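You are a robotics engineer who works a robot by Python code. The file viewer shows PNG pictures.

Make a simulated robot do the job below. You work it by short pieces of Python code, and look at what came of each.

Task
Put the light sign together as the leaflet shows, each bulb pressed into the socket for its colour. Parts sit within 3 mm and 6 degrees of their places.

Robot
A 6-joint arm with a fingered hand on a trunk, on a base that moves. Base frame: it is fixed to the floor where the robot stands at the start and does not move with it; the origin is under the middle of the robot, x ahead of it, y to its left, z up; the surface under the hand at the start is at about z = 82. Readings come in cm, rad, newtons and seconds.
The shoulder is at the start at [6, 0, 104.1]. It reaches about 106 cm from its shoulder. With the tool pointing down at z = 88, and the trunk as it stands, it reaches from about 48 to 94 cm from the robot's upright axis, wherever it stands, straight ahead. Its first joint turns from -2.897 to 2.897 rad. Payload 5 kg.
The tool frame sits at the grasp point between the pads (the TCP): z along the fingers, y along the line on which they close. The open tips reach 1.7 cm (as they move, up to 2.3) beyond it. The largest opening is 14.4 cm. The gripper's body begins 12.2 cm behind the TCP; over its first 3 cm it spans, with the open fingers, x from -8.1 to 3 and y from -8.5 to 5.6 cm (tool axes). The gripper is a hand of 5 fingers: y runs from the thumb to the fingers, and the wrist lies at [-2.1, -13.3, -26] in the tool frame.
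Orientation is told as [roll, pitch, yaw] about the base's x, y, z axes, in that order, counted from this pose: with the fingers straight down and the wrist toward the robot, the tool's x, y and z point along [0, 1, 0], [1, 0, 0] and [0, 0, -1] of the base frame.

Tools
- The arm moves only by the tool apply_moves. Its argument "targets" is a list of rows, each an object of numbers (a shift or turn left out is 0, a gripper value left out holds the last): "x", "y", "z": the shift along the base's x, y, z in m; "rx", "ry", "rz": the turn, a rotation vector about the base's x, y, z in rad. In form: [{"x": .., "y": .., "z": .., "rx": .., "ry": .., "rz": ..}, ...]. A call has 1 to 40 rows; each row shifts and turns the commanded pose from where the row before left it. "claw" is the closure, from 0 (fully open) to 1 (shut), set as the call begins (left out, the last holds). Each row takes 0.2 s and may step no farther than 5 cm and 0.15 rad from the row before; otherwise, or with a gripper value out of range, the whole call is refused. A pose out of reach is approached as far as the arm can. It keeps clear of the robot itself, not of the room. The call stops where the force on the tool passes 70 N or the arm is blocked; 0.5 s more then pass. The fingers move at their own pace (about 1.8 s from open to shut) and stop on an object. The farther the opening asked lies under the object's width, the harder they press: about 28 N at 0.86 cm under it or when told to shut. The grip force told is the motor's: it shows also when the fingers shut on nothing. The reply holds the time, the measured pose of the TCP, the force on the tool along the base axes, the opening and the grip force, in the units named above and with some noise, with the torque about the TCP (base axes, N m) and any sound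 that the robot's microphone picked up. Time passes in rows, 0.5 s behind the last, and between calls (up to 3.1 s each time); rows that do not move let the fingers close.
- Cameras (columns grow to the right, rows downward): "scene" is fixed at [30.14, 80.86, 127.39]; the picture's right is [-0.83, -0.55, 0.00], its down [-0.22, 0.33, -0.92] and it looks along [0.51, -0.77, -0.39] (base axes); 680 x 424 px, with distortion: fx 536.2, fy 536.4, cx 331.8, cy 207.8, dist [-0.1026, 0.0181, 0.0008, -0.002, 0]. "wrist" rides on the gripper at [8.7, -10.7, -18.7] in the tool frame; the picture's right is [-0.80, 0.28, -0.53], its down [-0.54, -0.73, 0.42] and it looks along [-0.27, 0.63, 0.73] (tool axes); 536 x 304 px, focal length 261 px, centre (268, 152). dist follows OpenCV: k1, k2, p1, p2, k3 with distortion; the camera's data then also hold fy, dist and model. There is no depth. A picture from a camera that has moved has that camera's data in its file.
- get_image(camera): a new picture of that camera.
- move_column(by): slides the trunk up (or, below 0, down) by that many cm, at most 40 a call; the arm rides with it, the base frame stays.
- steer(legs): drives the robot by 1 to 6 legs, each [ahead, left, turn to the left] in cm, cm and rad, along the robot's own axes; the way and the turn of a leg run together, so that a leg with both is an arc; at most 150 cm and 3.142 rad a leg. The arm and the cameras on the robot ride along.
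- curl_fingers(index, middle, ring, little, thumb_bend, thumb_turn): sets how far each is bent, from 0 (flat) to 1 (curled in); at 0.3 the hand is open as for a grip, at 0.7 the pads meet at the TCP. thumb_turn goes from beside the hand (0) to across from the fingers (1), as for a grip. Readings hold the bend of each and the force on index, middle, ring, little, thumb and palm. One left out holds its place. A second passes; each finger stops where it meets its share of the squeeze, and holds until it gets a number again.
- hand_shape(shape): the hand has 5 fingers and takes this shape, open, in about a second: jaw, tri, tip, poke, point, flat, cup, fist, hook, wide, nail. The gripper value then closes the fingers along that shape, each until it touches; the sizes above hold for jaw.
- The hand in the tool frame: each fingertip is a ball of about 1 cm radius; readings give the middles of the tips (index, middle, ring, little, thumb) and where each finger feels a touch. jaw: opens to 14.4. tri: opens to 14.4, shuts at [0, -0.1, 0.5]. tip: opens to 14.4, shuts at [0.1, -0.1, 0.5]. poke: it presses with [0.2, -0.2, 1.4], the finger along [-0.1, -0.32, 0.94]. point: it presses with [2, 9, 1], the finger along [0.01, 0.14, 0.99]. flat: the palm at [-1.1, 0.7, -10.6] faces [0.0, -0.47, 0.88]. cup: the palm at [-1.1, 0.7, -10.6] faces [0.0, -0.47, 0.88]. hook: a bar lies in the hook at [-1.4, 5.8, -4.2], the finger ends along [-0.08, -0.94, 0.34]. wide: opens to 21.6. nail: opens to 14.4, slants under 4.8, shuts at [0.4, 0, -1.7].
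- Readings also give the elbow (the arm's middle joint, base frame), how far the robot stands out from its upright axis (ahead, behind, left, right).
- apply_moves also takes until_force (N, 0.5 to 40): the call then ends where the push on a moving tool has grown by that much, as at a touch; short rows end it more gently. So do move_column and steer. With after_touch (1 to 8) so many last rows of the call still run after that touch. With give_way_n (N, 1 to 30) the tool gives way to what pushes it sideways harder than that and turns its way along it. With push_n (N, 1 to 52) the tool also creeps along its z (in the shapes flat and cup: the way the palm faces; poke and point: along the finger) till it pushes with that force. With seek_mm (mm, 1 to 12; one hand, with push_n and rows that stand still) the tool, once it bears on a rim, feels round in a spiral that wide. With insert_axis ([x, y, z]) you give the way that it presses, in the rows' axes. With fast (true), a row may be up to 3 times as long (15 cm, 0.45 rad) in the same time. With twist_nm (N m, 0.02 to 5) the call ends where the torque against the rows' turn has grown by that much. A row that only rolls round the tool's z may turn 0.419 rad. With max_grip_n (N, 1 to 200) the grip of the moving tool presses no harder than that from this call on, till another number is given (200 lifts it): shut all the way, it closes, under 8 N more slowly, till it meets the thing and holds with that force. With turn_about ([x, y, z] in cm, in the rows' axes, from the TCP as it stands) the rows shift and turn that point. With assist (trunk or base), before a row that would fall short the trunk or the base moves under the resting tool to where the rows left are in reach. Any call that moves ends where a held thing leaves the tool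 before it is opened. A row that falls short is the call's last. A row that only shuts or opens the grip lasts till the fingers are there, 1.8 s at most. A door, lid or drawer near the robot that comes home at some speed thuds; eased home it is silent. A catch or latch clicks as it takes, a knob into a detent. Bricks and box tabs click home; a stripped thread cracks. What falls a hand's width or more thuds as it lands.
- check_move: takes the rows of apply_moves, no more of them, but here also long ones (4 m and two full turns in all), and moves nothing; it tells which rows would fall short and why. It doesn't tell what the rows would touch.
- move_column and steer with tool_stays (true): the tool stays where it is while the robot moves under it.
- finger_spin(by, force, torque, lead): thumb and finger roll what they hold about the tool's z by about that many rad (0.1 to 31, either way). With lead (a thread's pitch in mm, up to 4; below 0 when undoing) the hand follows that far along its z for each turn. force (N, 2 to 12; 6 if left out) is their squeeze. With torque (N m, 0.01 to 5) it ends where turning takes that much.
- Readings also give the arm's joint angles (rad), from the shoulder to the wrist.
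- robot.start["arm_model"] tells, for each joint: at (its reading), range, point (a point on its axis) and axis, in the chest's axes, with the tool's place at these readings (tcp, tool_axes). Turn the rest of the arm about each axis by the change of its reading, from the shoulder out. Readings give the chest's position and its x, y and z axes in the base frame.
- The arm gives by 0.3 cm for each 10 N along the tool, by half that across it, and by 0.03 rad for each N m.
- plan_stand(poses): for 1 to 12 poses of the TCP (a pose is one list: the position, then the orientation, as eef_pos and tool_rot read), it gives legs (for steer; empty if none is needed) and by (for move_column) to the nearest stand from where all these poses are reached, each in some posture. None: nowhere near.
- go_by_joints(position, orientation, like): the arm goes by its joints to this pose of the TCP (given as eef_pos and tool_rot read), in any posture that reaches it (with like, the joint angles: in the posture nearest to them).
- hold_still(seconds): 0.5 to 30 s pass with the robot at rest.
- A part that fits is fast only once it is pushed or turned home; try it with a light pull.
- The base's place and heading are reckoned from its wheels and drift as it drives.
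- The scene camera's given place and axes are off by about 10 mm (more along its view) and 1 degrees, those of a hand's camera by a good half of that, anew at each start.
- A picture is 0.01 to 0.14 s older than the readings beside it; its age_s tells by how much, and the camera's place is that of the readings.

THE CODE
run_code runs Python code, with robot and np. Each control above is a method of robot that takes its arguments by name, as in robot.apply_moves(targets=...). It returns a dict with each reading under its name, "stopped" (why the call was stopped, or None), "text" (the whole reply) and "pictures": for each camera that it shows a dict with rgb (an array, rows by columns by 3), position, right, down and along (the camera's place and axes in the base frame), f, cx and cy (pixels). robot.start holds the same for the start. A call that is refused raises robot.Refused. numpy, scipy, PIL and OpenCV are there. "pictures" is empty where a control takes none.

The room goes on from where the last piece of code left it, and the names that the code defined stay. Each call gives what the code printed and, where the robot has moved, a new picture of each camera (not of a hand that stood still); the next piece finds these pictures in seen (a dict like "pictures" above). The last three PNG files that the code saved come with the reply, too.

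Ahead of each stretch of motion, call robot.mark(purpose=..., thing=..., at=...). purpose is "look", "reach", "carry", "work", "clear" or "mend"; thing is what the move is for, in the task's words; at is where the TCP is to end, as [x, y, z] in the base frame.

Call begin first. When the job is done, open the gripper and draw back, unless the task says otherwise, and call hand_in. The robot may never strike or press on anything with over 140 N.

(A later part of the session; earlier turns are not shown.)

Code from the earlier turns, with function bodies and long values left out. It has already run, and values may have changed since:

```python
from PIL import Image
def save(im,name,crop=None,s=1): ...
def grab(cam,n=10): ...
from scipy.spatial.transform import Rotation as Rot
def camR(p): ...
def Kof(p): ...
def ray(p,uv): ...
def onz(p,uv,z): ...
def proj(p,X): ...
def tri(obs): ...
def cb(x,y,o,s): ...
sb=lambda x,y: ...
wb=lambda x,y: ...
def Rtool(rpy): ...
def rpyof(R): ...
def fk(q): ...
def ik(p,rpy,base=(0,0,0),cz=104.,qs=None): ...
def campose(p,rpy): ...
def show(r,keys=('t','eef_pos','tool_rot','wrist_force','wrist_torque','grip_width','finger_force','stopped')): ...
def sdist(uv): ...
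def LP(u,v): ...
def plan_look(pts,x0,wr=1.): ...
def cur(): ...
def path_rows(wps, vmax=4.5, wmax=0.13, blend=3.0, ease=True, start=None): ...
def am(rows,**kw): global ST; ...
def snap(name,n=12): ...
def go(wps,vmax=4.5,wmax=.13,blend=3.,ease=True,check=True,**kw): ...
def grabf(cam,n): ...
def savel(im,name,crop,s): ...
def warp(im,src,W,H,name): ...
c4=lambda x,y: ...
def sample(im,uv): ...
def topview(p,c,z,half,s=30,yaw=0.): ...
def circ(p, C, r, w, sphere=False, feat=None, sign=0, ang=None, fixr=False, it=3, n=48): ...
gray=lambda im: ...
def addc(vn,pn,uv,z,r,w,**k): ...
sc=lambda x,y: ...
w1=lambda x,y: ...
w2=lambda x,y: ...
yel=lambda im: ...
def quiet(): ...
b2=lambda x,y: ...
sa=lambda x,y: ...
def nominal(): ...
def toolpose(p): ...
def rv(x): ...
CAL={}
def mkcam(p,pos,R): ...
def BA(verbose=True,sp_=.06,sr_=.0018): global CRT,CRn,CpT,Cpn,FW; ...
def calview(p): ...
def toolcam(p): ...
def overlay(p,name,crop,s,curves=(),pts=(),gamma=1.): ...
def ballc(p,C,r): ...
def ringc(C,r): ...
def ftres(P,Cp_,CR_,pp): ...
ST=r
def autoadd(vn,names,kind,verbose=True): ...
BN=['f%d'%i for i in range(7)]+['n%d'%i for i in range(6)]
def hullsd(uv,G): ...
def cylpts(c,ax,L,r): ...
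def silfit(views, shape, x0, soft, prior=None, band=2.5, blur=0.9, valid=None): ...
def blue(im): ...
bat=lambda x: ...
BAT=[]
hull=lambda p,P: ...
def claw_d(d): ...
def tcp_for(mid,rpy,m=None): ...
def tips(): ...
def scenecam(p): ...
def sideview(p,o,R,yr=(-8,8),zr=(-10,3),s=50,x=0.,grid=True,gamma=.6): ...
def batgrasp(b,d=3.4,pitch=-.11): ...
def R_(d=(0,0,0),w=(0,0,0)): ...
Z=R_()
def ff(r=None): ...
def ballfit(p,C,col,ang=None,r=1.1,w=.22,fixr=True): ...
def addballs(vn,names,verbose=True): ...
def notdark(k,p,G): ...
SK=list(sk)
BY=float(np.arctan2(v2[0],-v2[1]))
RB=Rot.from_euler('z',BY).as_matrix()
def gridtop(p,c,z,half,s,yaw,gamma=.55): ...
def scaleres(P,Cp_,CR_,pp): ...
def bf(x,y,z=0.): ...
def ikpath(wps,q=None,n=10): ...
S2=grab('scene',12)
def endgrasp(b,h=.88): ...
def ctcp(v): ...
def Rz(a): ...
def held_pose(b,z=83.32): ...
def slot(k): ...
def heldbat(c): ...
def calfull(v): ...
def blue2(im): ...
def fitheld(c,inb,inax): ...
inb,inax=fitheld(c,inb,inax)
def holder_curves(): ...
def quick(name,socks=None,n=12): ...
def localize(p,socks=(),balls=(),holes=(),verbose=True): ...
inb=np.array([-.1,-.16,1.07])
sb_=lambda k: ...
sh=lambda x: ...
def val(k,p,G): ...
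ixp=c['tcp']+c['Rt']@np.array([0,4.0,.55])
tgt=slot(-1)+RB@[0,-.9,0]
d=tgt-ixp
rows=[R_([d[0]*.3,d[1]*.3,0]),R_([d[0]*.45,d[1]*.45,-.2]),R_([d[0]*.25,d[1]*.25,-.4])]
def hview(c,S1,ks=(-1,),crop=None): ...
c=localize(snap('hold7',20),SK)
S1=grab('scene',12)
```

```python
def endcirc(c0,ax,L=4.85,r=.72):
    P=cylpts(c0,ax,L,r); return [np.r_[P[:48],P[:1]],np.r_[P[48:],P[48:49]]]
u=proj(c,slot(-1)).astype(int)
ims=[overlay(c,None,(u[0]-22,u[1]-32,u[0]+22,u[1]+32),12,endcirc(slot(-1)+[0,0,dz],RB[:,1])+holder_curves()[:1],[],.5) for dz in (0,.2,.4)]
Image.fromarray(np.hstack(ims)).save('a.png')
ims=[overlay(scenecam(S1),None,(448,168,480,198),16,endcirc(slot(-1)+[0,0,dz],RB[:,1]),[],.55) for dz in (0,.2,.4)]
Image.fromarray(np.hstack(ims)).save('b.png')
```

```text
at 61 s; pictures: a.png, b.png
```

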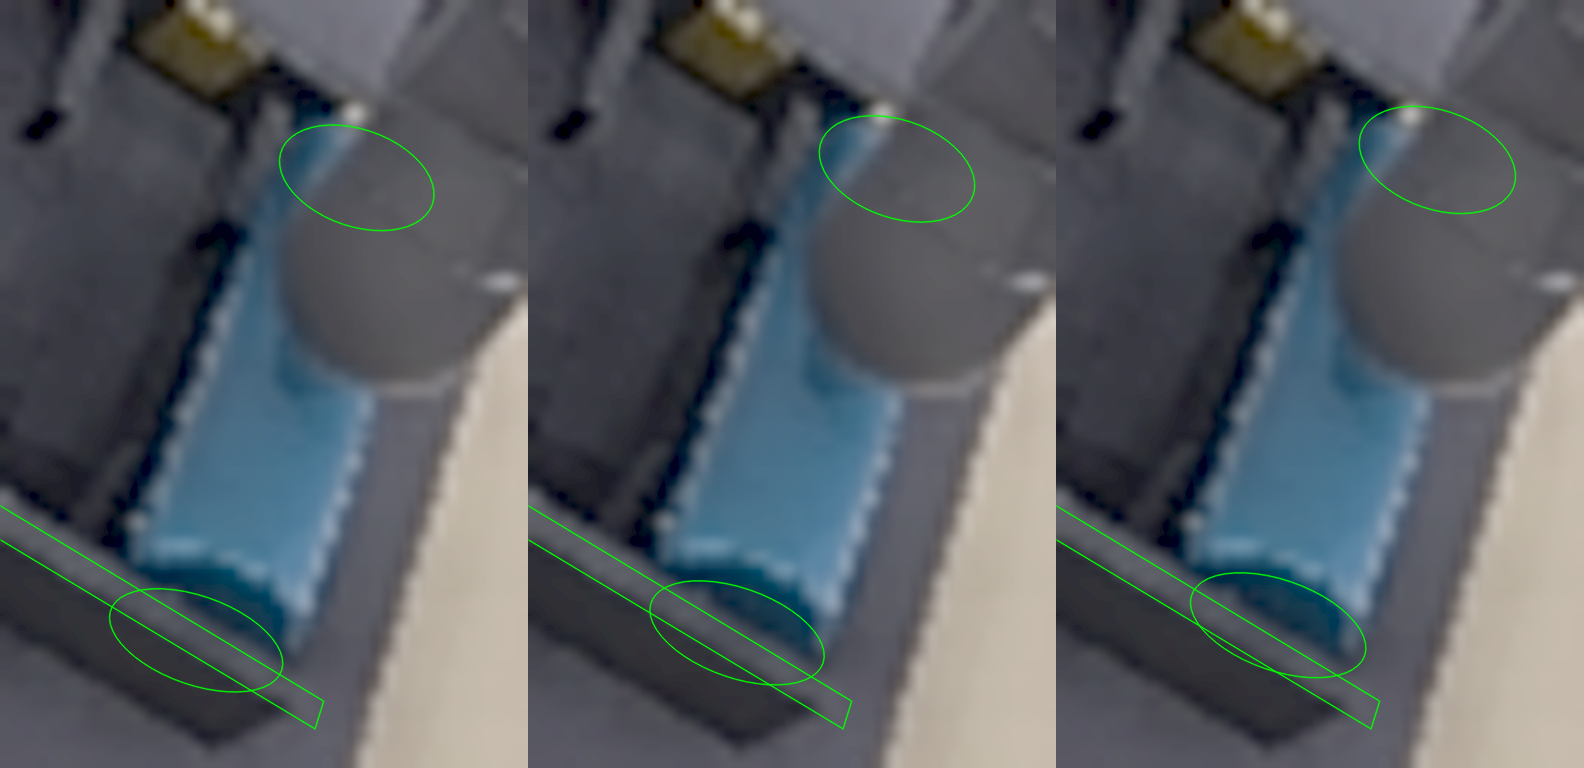

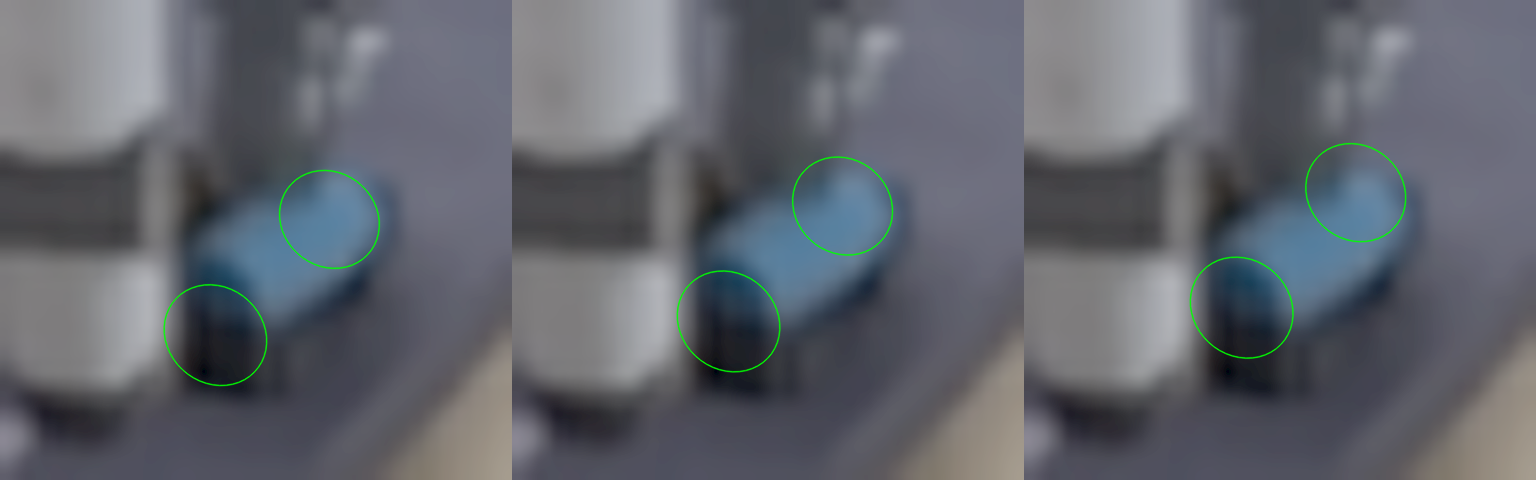

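```python
robot.mark(purpose='work',thing='first battery',at=(cur()[0]+[-.1,1.6,-.3]).tolist())
r=am([R_([0,.1,.4]),R_([-.1,1.0,.2]),R_([-.05,.5,-.15])]+[R_([0,0,-.15])]*10,until_force=9); ff(); print(tips())
c=localize(snap('hold8',20),SK); S1=grab('scene',12); hview(c,S1)
```

```text
{'t': 64.5, 'eef_pos': [64.41, -20.37, 86.82], 'tool_rot': [0.003, -0.046, -1.547], 'wrist_force': [0.7, -0.3, 2.9], 'wrist_torque': [-0.09, 0.02, 0.02], 'grip_width': 5.66, 'finger_force': 0.0, 'stopped': "stopped in row 12: the force on the tool changed by as much as was asked; the commanded pose now lies on the row's line, as far along as the tool got"}
{'bend': [0.53, 0.93, 0.95, 0.96, 0.54, 1.0], 'finger forces': [2.1, 0.0, 0.0, 0.0, 0.0, 0.0], 'fingertips': [[-0.09, 4.06, 0.63], [-1.29, -0.53, -6.72], [-3.59, -1.06, -7.85], [-5.18, -1.22, -8.72], [0.01, -4.04, 0.41]], 'touch': [[0.14, 4.24, 1.77], None, None, None, None], 'heard': 'snap'}
EXTRA ['touch: [[0.14, 4.24, 1.77], -, -, -, -]', 'heard: snap', "stopped in row 12: the force on the tool changed by as much as was asked; the commanded pose now lies on the row's line, as far along as the tool got"]
(array([ 64.42, -24.46,  86.38]), array([ 64.33, -16.35,  86.22]))
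loc n=12 d [-0.02 -0.06  0.09] [-0.81 -0.1   0.17] rms 0.05 tcp [ 64.36 -20.46  86.96]
at 64 s; pictures: scene, wrist, a.png
```

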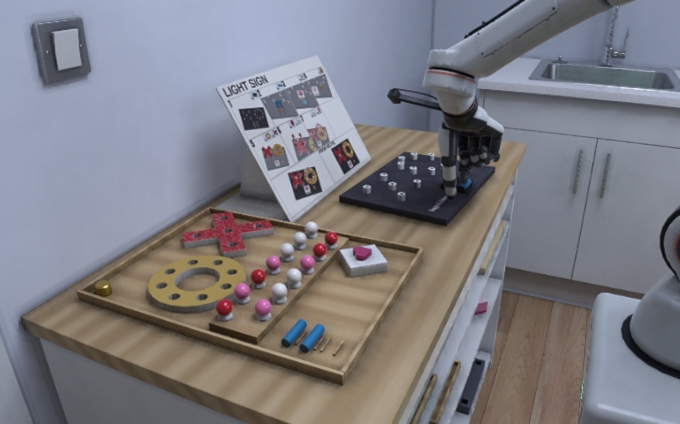

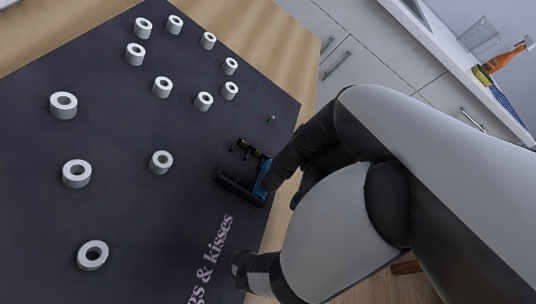

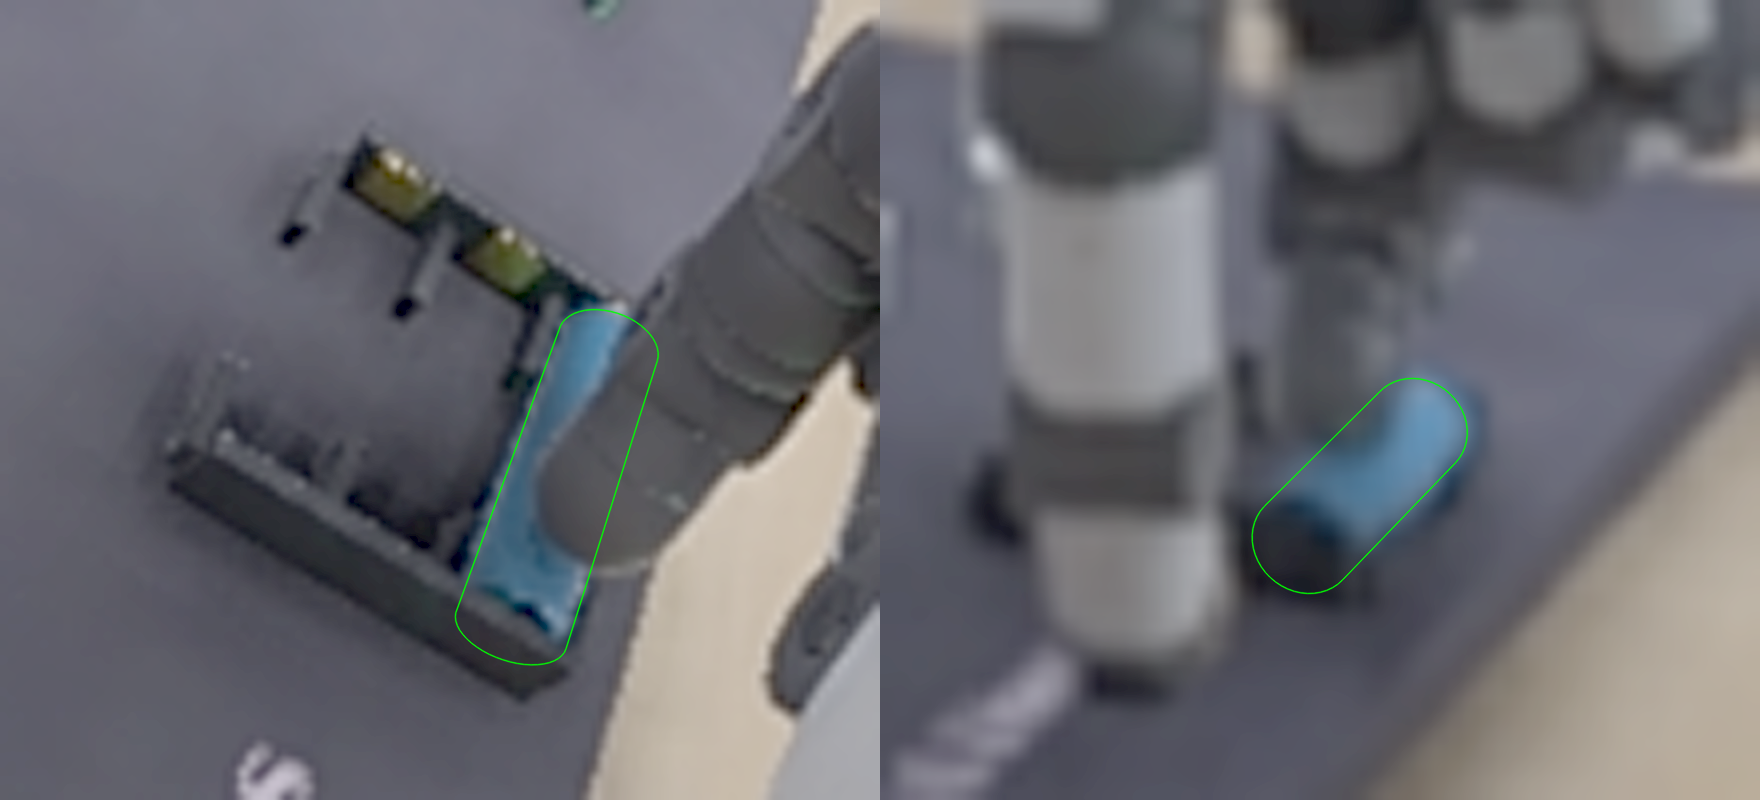

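```python
for i in (1,2):
    x,e=silfit([CAL['H1'],scenecam(S2)],bat,BAT[i],blue); print(x,e);BAT[i]=x
cc=BAT[1][:3]+Rz(.14)@[1.4,3,0]
ims=[gridtop(CAL[v],cc,z,(3.5,3.5),70,.14,.8) for v,z in (('T2',84.05),('H1',84.05),('W2',84.05))]
Image.fromarray(np.hstack(ims)).save('a.png')
```

```text
[63.94 33.81 83.49  0.14  4.82  0.74] 0.10571987930071326
[66.67 34.18 83.48  0.14  4.79  0.72] 0.10556204824891084
at 64 s; pictures: a.png
```

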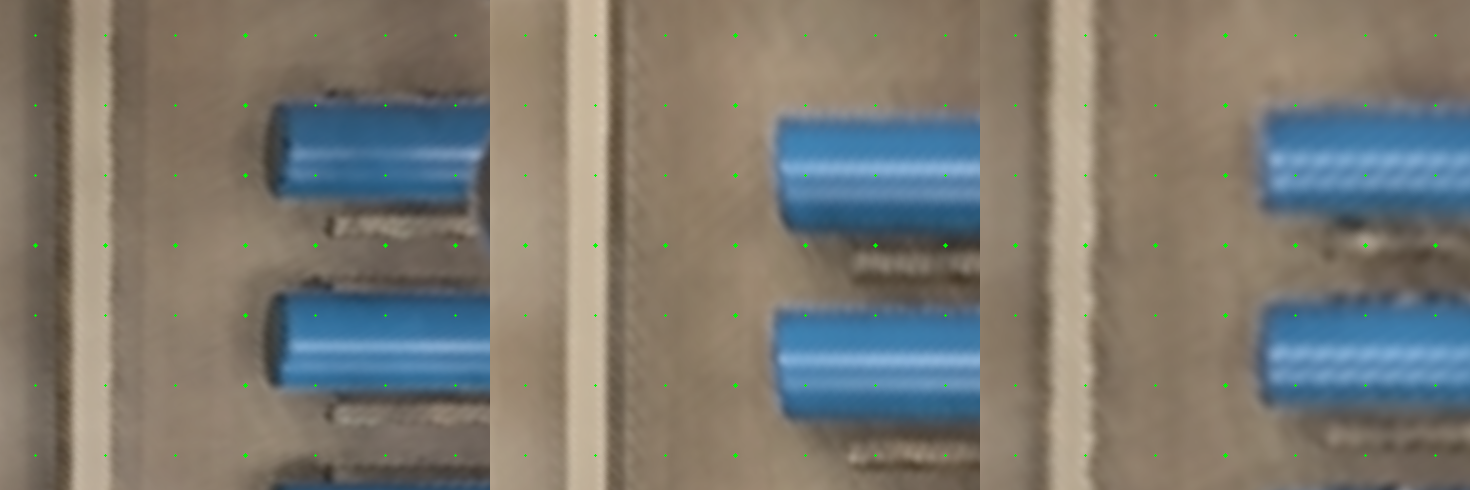

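```python
def endgrasp(b,d=7.45):
    yaw=b[3]-np.pi/2; rp=[0,-.035,yaw]; ay=np.array([-np.sin(b[3]),np.cos(b[3]),0])
    th=np.array([b[0],b[1],83.92])+3.6*ay
    return th-Rtool(rp)@np.array([0,-d/2-.05,.40]),rp
g,rp=endgrasp(BAT[1]); print(g)
robot.mark(purpose='reach',thing='second battery',at=g.tolist())
p=cur()[0]
r=go([(p+[0,1,3.5],None),(g+[0,-5,5.5],rp),(g+[0,0,1.9],rp)],claw=claw_d(7.35),blend=3); ff()
def hoverbat(i,name):
    c=localize(snap(name,16),balls=BN)
    b0=BAT[i].copy(); b0[2]=83.42
    ylim=proj(c,b0[:3]+Rz(.14)@[0,1.2,0])[1]
    x,e=silfit([c],bat,b0,blue,prior=lambda x:(x-b0)[[2,3,4]]*[200,100,200],valid=lambda k,p,G:G[:,1]<ylim); print(BAT[i],x,e)
    overlay(c,'a.png',(170,150,310,304),6,[hull(c,bat(x))],[c['tcp']+c['Rt']@np.array(ST['fingertips'][k]) for k in (0,4)],.7)
    return c,x
c,x=hoverbat(1,'b2h'); print(g-c['tcp'])
```

```text
[63.96 33.66 84.45]
{'t': 68.0, 'eef_pos': [63.84, 33.76, 86.31], 'tool_rot': [-0.005, -0.027, -1.433], 'wrist_force': [0.2, -2.2, 0.0], 'wrist_torque': [0.03, -0.01, 0.0], 'grip_width': 5.31, 'finger_force': 0.0, 'stopped': None}
{'bend': [0.55, 0.93, 0.95, 0.96, 0.56, 1.0], 'finger forces': [0.0, 0.1, 0.0, 0.0, 0.0, 0.0], 'fingertips': [[0.0, 3.68, 0.53], [-1.14, -0.48, -6.76], [-3.47, -1.02, -7.69], [-5.11, -1.21, -8.79], [-0.07, -3.71, 0.37]]}
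loc n=12 d [-0.05 -0.05 -0.01] [-1.25 -0.06 -0.68] rms 0.13 tcp [63.78 33.73 86.31]
[63.94 33.81 83.49  0.14  4.82  0.74] [64.04 33.96 83.42  0.14  4.82  0.78] 0.11705770385575565
[ 0.19 -0.07 -1.86]
at 68 s; pictures: scene, wrist, a.png
```

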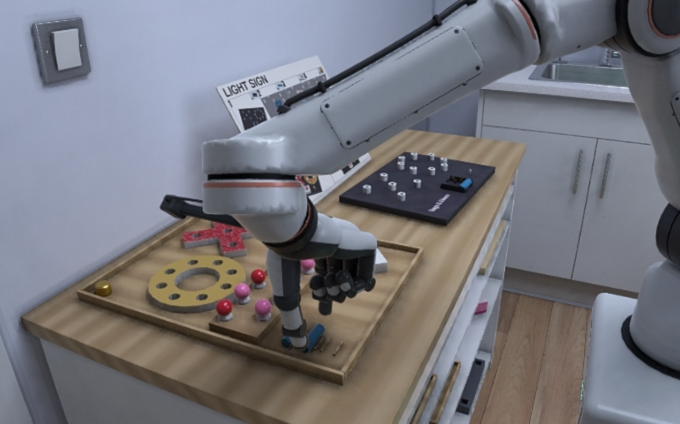

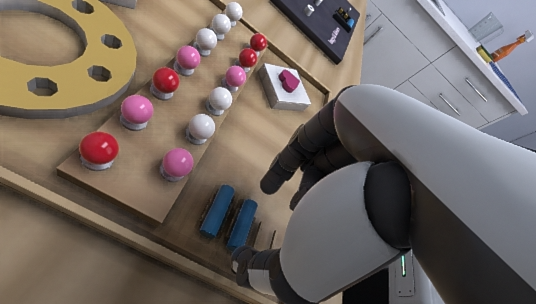

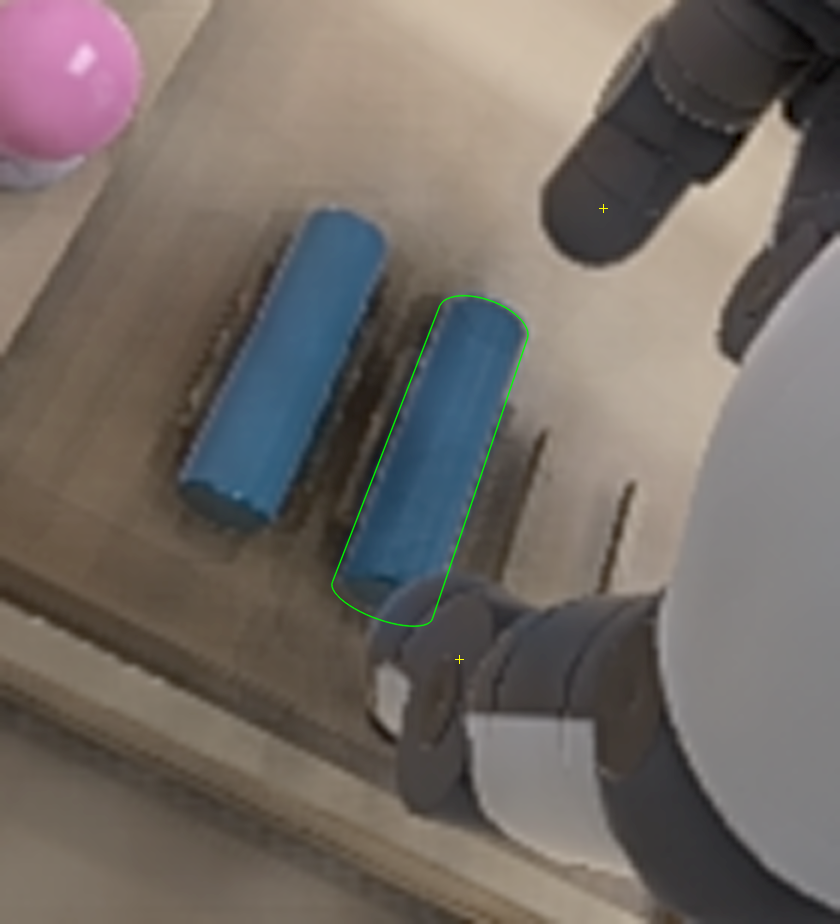

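```python
BAT[1][:2]=[64.0,33.82]
def down_end(i,c):
    g,rp=endgrasp(BAT[i]); d=g-c['tcp']; w=Rot.from_matrix(Rtool(rp)@c['Rt'].T).as_rotvec(); print(d,w)
    rows=[R_([d[0]/2,d[1]/2,-.35],w/2)]*2+[R_([0,0,(d[2]+.7+.4)/3])]*3+[R_([0,0,-.11])]*4
    r=am(rows,until_force=2.5); ff(); print(tips())
down_end(1,c)
```

```text
[ 0.25 -0.07 -1.86] [-0.01 -0.01  0.  ]
{'t': 70.4, 'eef_pos': [64.12, 33.66, 84.37], 'tool_rot': [-0.002, -0.032, -1.422], 'wrist_force': [-0.2, -0.6, 1.0], 'wrist_torque': [0.04, -0.01, 0.02], 'grip_width': 5.32, 'finger_force': 0.0, 'stopped': "stopped in row 9: the force on the tool changed by as much as was asked; the commanded pose now lies on the row's line, as far along as the tool got"}
{'bend': [0.55, 0.93, 0.95, 0.96, 0.56, 1.0], 'finger forces': [0.0, 0.0, 0.0, 0.0, 0.4, 0.0], 'fingertips': [[0.0, 3.68, 0.53], [-1.14, -0.48, -6.76], [-3.47, -1.02, -7.69], [-5.11, -1.21, -8.79], [-0.07, -3.71, 0.37]], 'touch': [None, None, None, None, [0.43, -4.21, 1.75]]}
EXTRA ['touch: [-, -, -, -, [0.43, -4.21, 1.75]]', "stopped in row 9: the force on the tool changed by as much as was asked; the commanded pose now lies on the row's line, as far along as the tool got"]
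(array([64.67, 30.01, 83.96]), array([63.5 , 37.3 , 83.88]))
at 70 s; pictures: scene, wrist
```

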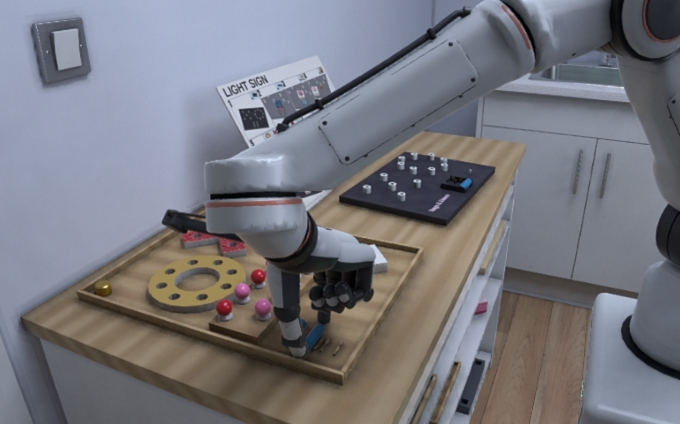

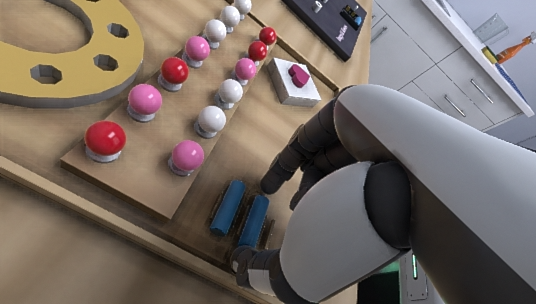

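```python
r=am([R_([0,0,.04]),Z,Z],claw=1.0,max_grip_n=6); ff()
cg=localize(snap('b2g',12),balls=BN)
```

```text
{'t': 71.9, 'eef_pos': [64.02, 33.69, 84.61], 'tool_rot': [-0.002, -0.034, -1.422], 'wrist_force': [-0.1, -0.2, 1.4], 'wrist_torque': [0.03, -0.02, 0.02], 'grip_width': 4.52, 'finger_force': 6.3, 'stopped': None}
{'bend': [0.56, 0.99, 1.0, 1.0, 0.58, 1.0], 'finger forces': [4.8, 0.0, 0.1, 0.0, 4.9, 0.1], 'fingertips': [[0.04, 3.44, 0.63], [-1.24, -0.67, -7.97], [-3.55, -0.9, -8.87], [-5.07, -0.83, -9.68], [0.06, -3.13, 0.36]], 'touch': [[0.02, 2.62, 0.58], None, None, None, [0.03, -2.25, 0.46]]}
EXTRA ['mean force: [0.58, 0.09, -0.02]', 'touch: [[0.02, 2.62, 0.58], -, -, -, [0.03, -2.25, 0.46]]']
loc n=12 d [ 0.02 -0.02  0.01] [ 0.19 -0.27 -0.37] rms 0.10 tcp [63.98 33.64 84.66]
at 72 s; pictures: scene, wrist
```

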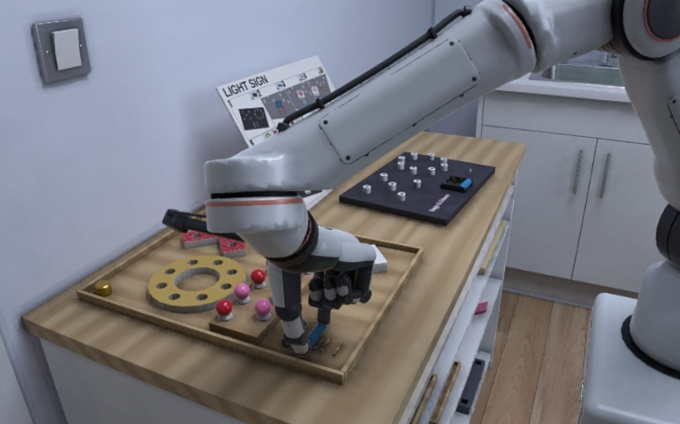

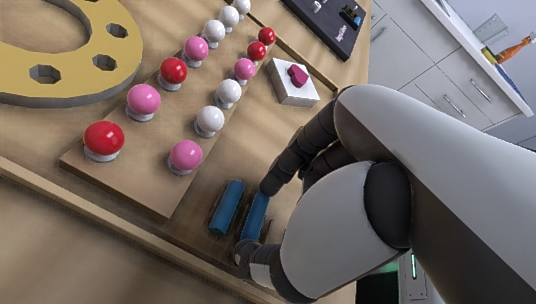

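```python
def carrybat(k,cg,i,yc,name,thing):
    global inb,inax
    inb=cg['Rt'].T@(np.array([BAT[i][0],BAT[i][1],83.42])-cg['tcp']); inb[1]=yc
    inax=cg['Rt'].T@Rz(.14)[:,1]
    keep=inb.copy(); ib,ia=fitheld(cg,inb,inax); inb=np.array([ib[0],yc,keep[2]])
    Rg=Rz(BY-.14)@cg['Rt']; tg=slot(k)+RB@[0,.05,0]+[0,0,1.65]-Rg@inb; print(inb,tg)
    robot.mark(purpose='carry',thing=thing,at=(tg-[0,0,.9]).tolist())
    p=cur()[0]
    go([(p+[0,0,4.8],None),(tg+[0,5,2.5],Rg),(tg,Rg)],blend=3,vmax=4.2); ff()
    c=localize(snap(name,20),SK)
    ib,ia=fitheld(c,inb,inax); inb[0]=ib[0]; inax=ia
    off=RB.T@(slot(k)-c['tcp']-c['Rt']@inb); print('offset',off,'axis',RB.T@c['Rt']@inax)
    overlay(c,'a.png',(190,160,295,270),9,holder_curves()+[hull(c,heldbat(c))],[],.5)
    return c,off
c,off=carrybat(0,cg,1,.19,'b2p','second battery')
```

```text
held [-0.09 -0.07  1.23 -0.02 -0.03  0.69] 0.11830067161332619
[-0.09  0.19  1.23] [ 66.36 -25.29  87.59]
{'t': 76.7, 'eef_pos': [66.29, -25.26, 87.5], 'tool_rot': [0.006, -0.03, -1.541], 'wrist_force': [0.7, -1.0, -0.4], 'wrist_torque': [0.01, -0.01, -0.03], 'grip_width': 4.48, 'finger_force': 6.2, 'stopped': None}
{'bend': [0.56, 1.0, 1.0, 1.0, 0.58, 1.0], 'finger forces': [4.9, 0.1, 0.0, 0.1, 5.0, 0.0], 'fingertips': [[0.04, 3.44, 0.63], [-1.2, -0.34, -8.24], [-3.49, -0.67, -9.25], [-5.25, -0.81, -9.98], [0.06, -3.13, 0.36]], 'touch': [[-0.01, 2.57, 0.66], None, None, None, [-0.02, -2.29, 0.45]]}
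EXTRA ['touch: [[-0.01, 2.57, 0.66], -, -, -, [-0.02, -2.29, 0.45]]']
loc n=11 d [ 0.05 -0.06 -0.03] [-0.74  0.43  0.12] rms 0.06 tcp [ 66.34 -25.24  87.5 ]
held [-0.38 -0.22  1.23 -0.   -0.03  1.1 ] 0.3069005847768614
offset [ 0.3  -0.1  -1.56] axis [-0.01  1.    0.  ]
at 77 s; pictures: scene, wrist, a.png
```

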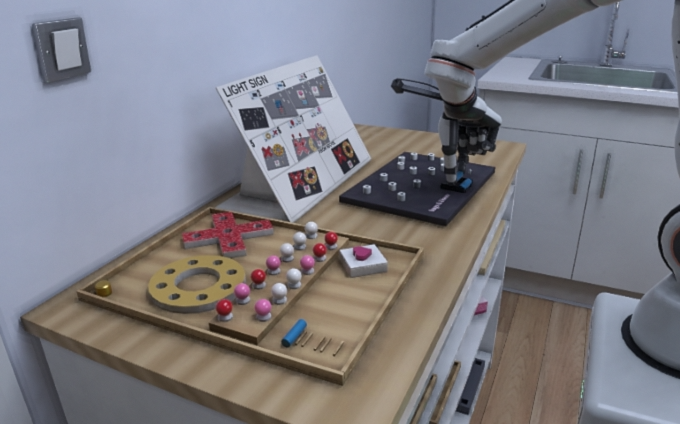

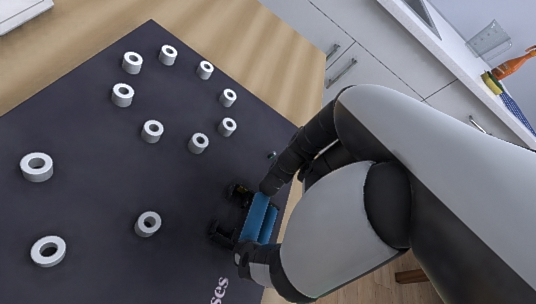

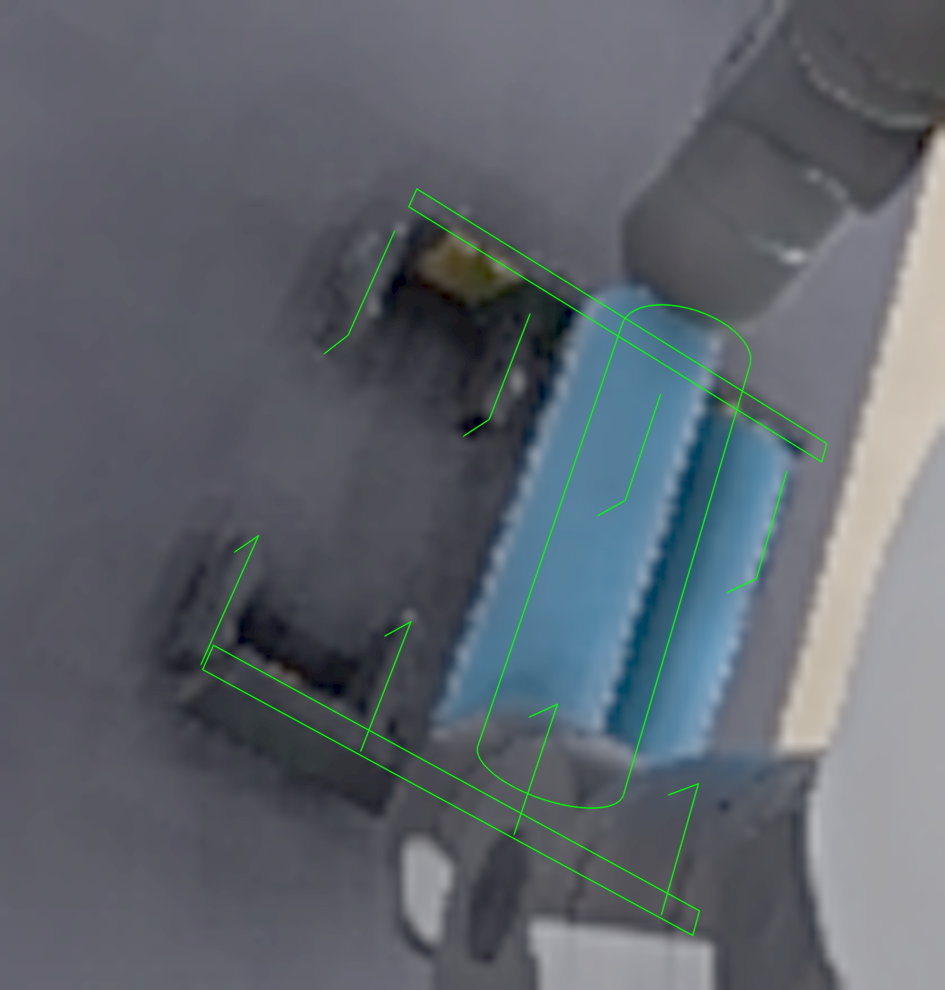

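```python
inb[0]=-.06
rows=[R_([-.02,-.03,-.3]),R_([0,0,-.25])]+[R_([0,0,-.12])]*7
r=am(rows,until_force=2.5); ff()
c=localize(snap('b2q'),SK); print('offset',RB.T@(slot(0)-c['tcp']-c['Rt']@inb))
overlay(c,'a.png',(190,160,295,270),9,holder_curves()+[hull(c,heldbat(c))],[],.5)
```

```text
{'t': 78.1, 'eef_pos': [66.41, -25.17, 86.9], 'tool_rot': [0.006, -0.032, -1.541], 'wrist_force': [-0.5, -1.9, -1.0], 'wrist_torque': [-0.04, -0.01, 0.0], 'grip_width': 4.46, 'finger_force': 5.7, 'stopped': "stopped in row 5: the force on the tool changed by as much as was asked; the commanded pose now lies on the row's line, as far along as the tool got"}
{'bend': [0.56, 1.0, 1.0, 1.0, 0.59, 1.0], 'finger forces': [5.9, 0.1, 0.0, 0.0, 4.2, 0.0], 'fingertips': [[0.04, 3.44, 0.63], [-1.2, -0.34, -8.24], [-3.49, -0.67, -9.25], [-5.25, -0.81, -9.98], [0.06, -3.13, 0.36]], 'touch': [[-0.03, 2.67, 0.68], None, None, None, [-0.04, -2.2, 0.53]]}
EXTRA ['touch: [[-0.03, 2.67, 0.68], -, -, -, [-0.04, -2.2, 0.53]]', "stopped in row 5: the force on the tool changed by as much as was asked; the commanded pose now lies on the row's line, as far along as the tool got"]
loc n=11 d [-0.02 -0.04  0.06] [-1.06 -0.14 -0.15] rms 0.05 tcp [ 66.37 -25.26  87.03]
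offset [-0.05 -0.08 -1.09]
at 78 s; pictures: scene, wrist, a.png
```

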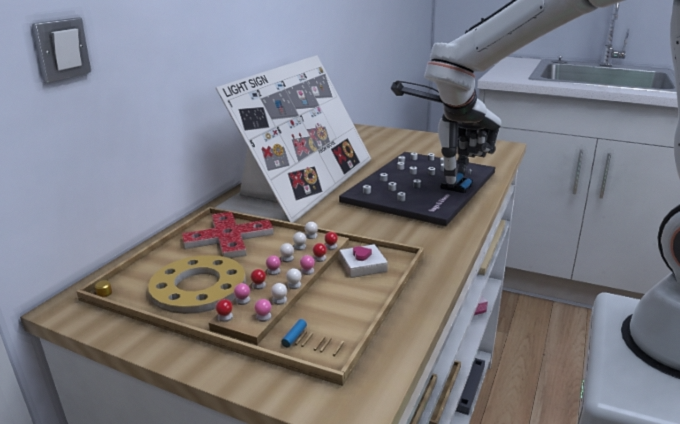

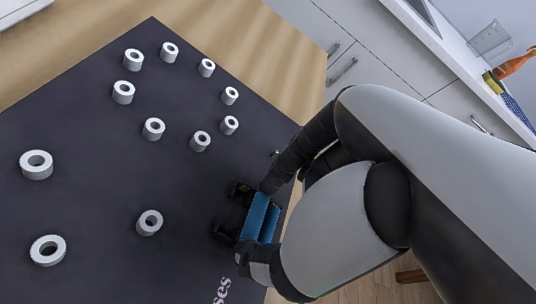

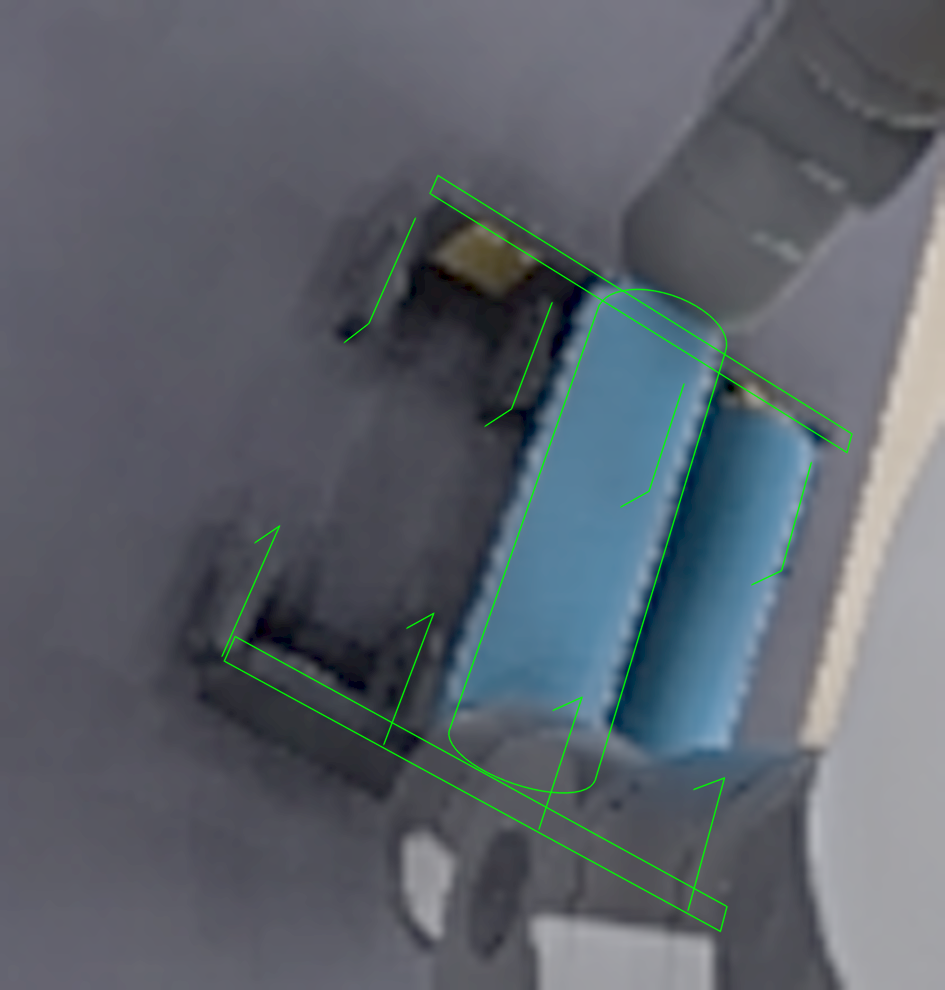

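```python
r=am([R_([-.03,-.1,-.05])]+[R_([0,0,-.1])]*7,until_force=3.5); ff()
c=localize(snap('b2r'),SK); print('offset',RB.T@(slot(0)-c['tcp']-c['Rt']@inb))
```

```text
{'t': 80.6, 'eef_pos': [66.45, -25.38, 86.51], 'tool_rot': [0.006, -0.03, -1.541], 'wrist_force': [0.1, -0.7, 1.9], 'wrist_torque': [0.01, -0.01, 0.03], 'grip_width': 4.46, 'finger_force': 6.0, 'stopped': "stopped in row 8: the force on the tool changed by as much as was asked; the commanded pose now lies on the row's line, as far along as the tool got"}
{'bend': [0.56, 1.0, 1.0, 1.0, 0.59, 1.0], 'finger forces': [5.5, 0.1, 0.0, 0.0, 5.5, 0.1], 'fingertips': [[0.04, 3.44, 0.63], [-1.2, -0.34, -8.24], [-3.49, -0.67, -9.25], [-5.25, -0.81, -9.98], [-0.03, -3.05, 0.4]], 'touch': [[-0.04, 2.69, 0.63], None, None, None, [-0.03, -2.4, 0.64]]}
EXTRA ['touch: [[-0.04, 2.69, 0.63], -, -, -, [-0.03, -2.4, 0.64]]', "stopped in row 8: the force on the tool changed by as much as was asked; the commanded pose now lies on the row's line, as far along as the tool got"]
loc n=11 d [-0.04 -0.07  0.03] [-1.04  0.04  0.29] rms 0.05 tcp [ 66.34 -25.42  86.6 ]
offset [-0.01  0.08 -0.66]
at 81 s; pictures: scene, wrist
```

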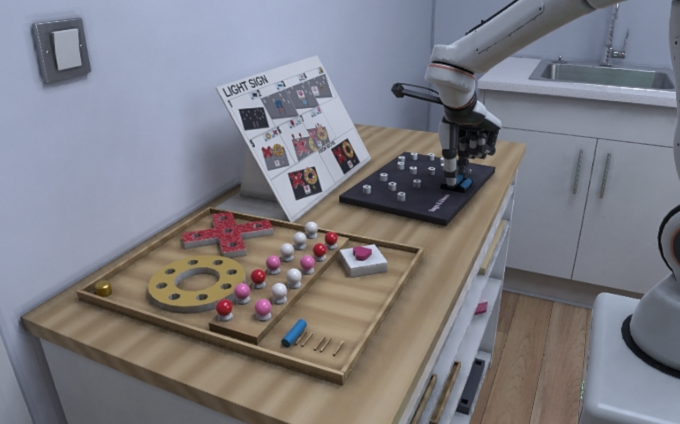

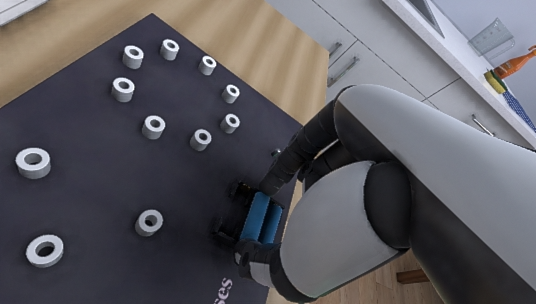

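```python
def pressbat(k,c,thing,F=14):
    tgt=slot(k)+RB@[0,.15,0]; d=tgt-(c['tcp']+c['Rt']@np.array([0,4.15,1.5]))
    robot.mark(purpose='work',thing=thing,at=[c['tcp'][0]+d[0],c['tcp'][1]+d[1],86.8])
    z0=c['tcp'][2]; up_=88.0-z0
    am([Z,Z,R_([0,0,up_*.5]),R_([d[0]*.1,d[1]*.1,up_*.5]),R_([d[0]*.4,d[1]*.4,.1]),R_([d[0]*.4,d[1]*.4,0]),R_([d[0]*.1,d[1]*.1,-.3])],claw=claw_d(7.9))
    am([R_([0,0,-.18])]*12,until_force=F); ff(); print(tips())
pressbat(0,c,'second battery')
c=localize(snap('b2s',20),SK); S1=grab('scene',12); hview(c,S1,(-1,0))
```

```text
{'t': 83.1, 'eef_pos': [66.11, -21.17, 87.67], 'tool_rot': [0.005, -0.034, -1.544], 'wrist_force': [-0.3, 0.7, -0.2], 'wrist_torque': [-0.05, -0.03, -0.04], 'grip_width': 5.72, 'finger_force': 0.1, 'stopped': None}
{'t': 85.7, 'eef_pos': [66.29, -21.29, 86.79], 'tool_rot': [0.006, -0.048, -1.539], 'wrist_force': [1.6, -0.4, 3.7], 'wrist_torque': [-0.12, -0.01, 0.0], 'grip_width': 5.82, 'finger_force': 0.1, 'stopped': "stopped in row 10: the force on the tool changed by as much as was asked; the commanded pose now lies on the row's line, as far along as the tool got"}
{'bend': [0.53, 0.93, 0.95, 0.96, 0.54, 1.0], 'finger forces': [3.5, 0.1, 0.0, 0.0, 0.0, 0.0], 'fingertips': [[0.04, 4.01, 0.67], [-1.2, -0.57, -6.68], [-3.45, -0.98, -7.85], [-5.2, -1.2, -8.88], [0.0, -4.18, 0.37]], 'touch': [[-0.1, 4.16, 1.7], None, None, None, None], 'heard': 'snap'}
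EXTRA ['touch: [[-0.1, 4.16, 1.7], -, -, -, -]', 'heard: snap', "stopped in row 10: the force on the tool changed by as much as was asked; the commanded pose now lies on the row's line, as far along as the tool got"]
(array([ 66.46, -25.32,  86.31]), array([ 66.16, -17.13,  86.22]))
loc n=12 d [ 0.04 -0.04  0.11] [-1.29 -1.15  0.24] rms 0.05 tcp [ 66.24 -21.25  86.91]
at 86 s; pictures: scene, wrist, a.png
```

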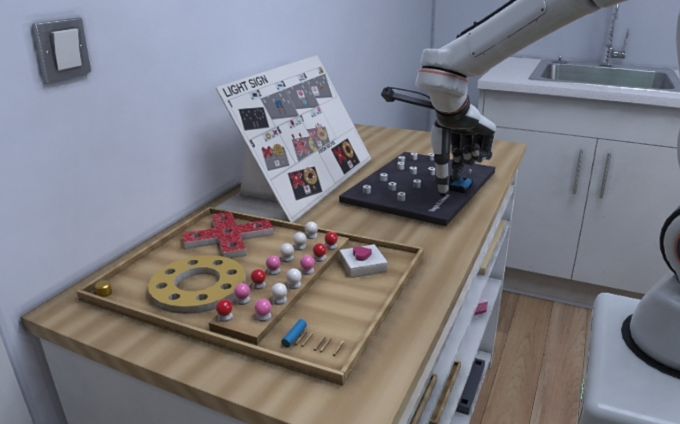

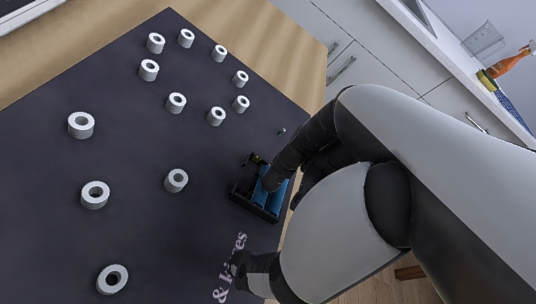

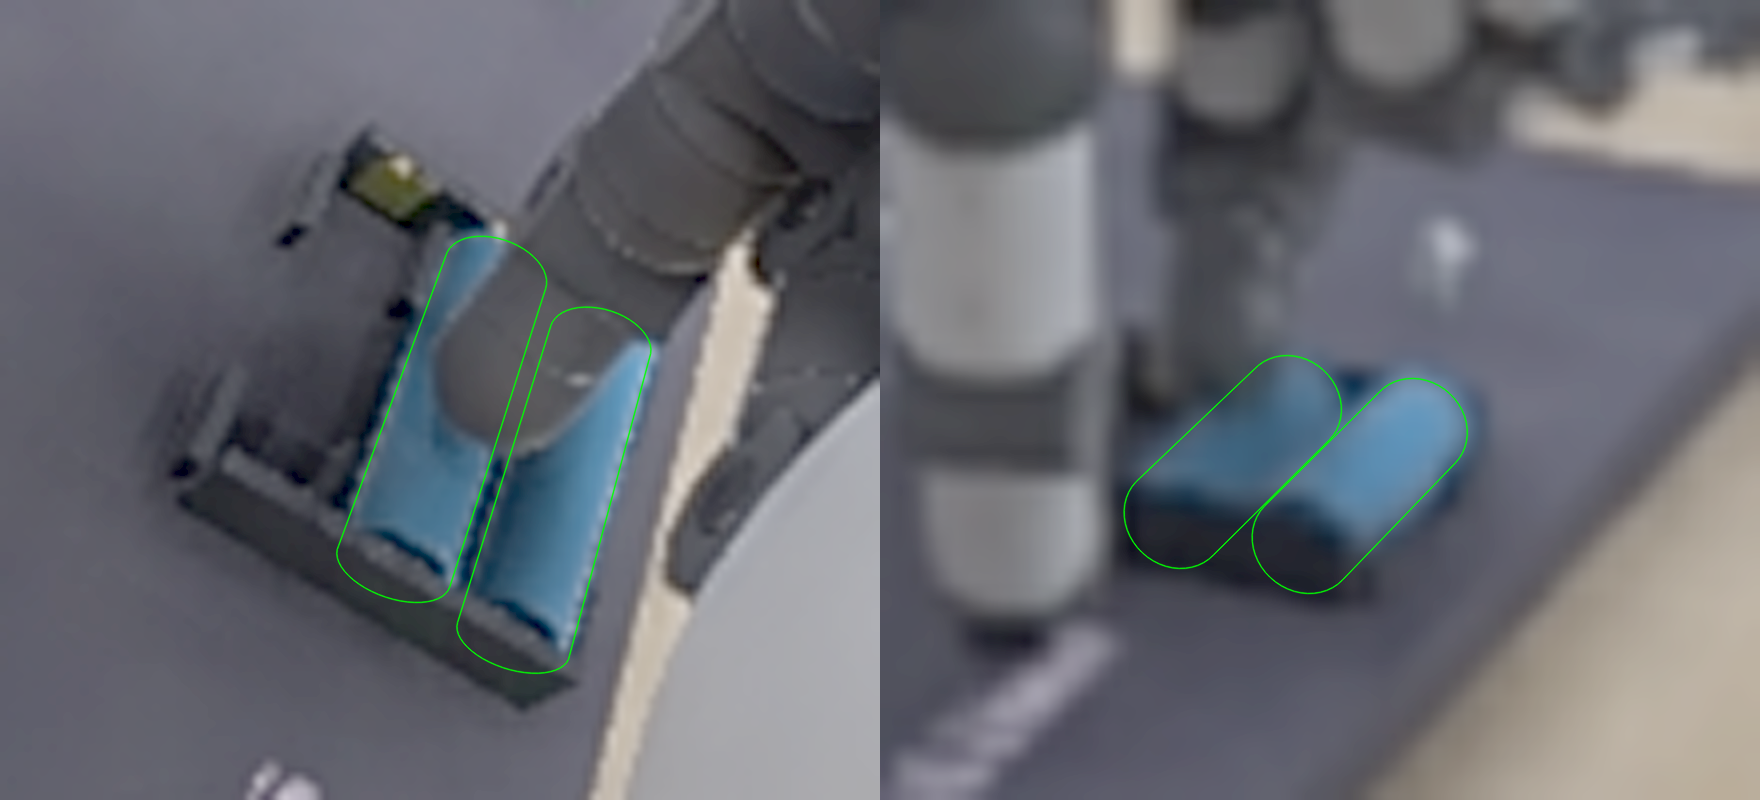

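```python
BAT[2][:2]=[66.74,34.2]
g,rp=endgrasp(BAT[2]); print(g)
robot.mark(purpose='reach',thing='third battery',at=g.tolist())
p=cur()[0]
r=go([(p+[0,1,3.5],None),(g+[0,-5,5.5],rp),(g+[.1,-.05,1.9],rp)],claw=claw_d(7.35),blend=3)
c,x=hoverbat(2,'b3h'); print(g-c['tcp'])
```

```text
[66.76 34.04 84.45]
{'t': 90.0, 'eef_pos': [66.75, 34.17, 86.26], 'tool_rot': [-0.008, -0.017, -1.432], 'wrist_force': [0.6, -0.5, 0.0], 'wrist_torque': [-0.02, 0.02, 0.02], 'grip_width': 5.18, 'finger_force': 0.0, 'stopped': None}
loc n=12 d [ 0.02 -0.06  0.07] [-0.59 -0.9  -0.03] rms 0.13 tcp [66.74 34.07 86.34]
[66.74 34.2  83.48  0.14  4.79  0.72] [66.75 34.26 83.42  0.14  4.79  0.72] 0.09564262152043308
[ 0.02 -0.02 -1.89]
at 90 s; pictures: scene, wrist, a.png
```

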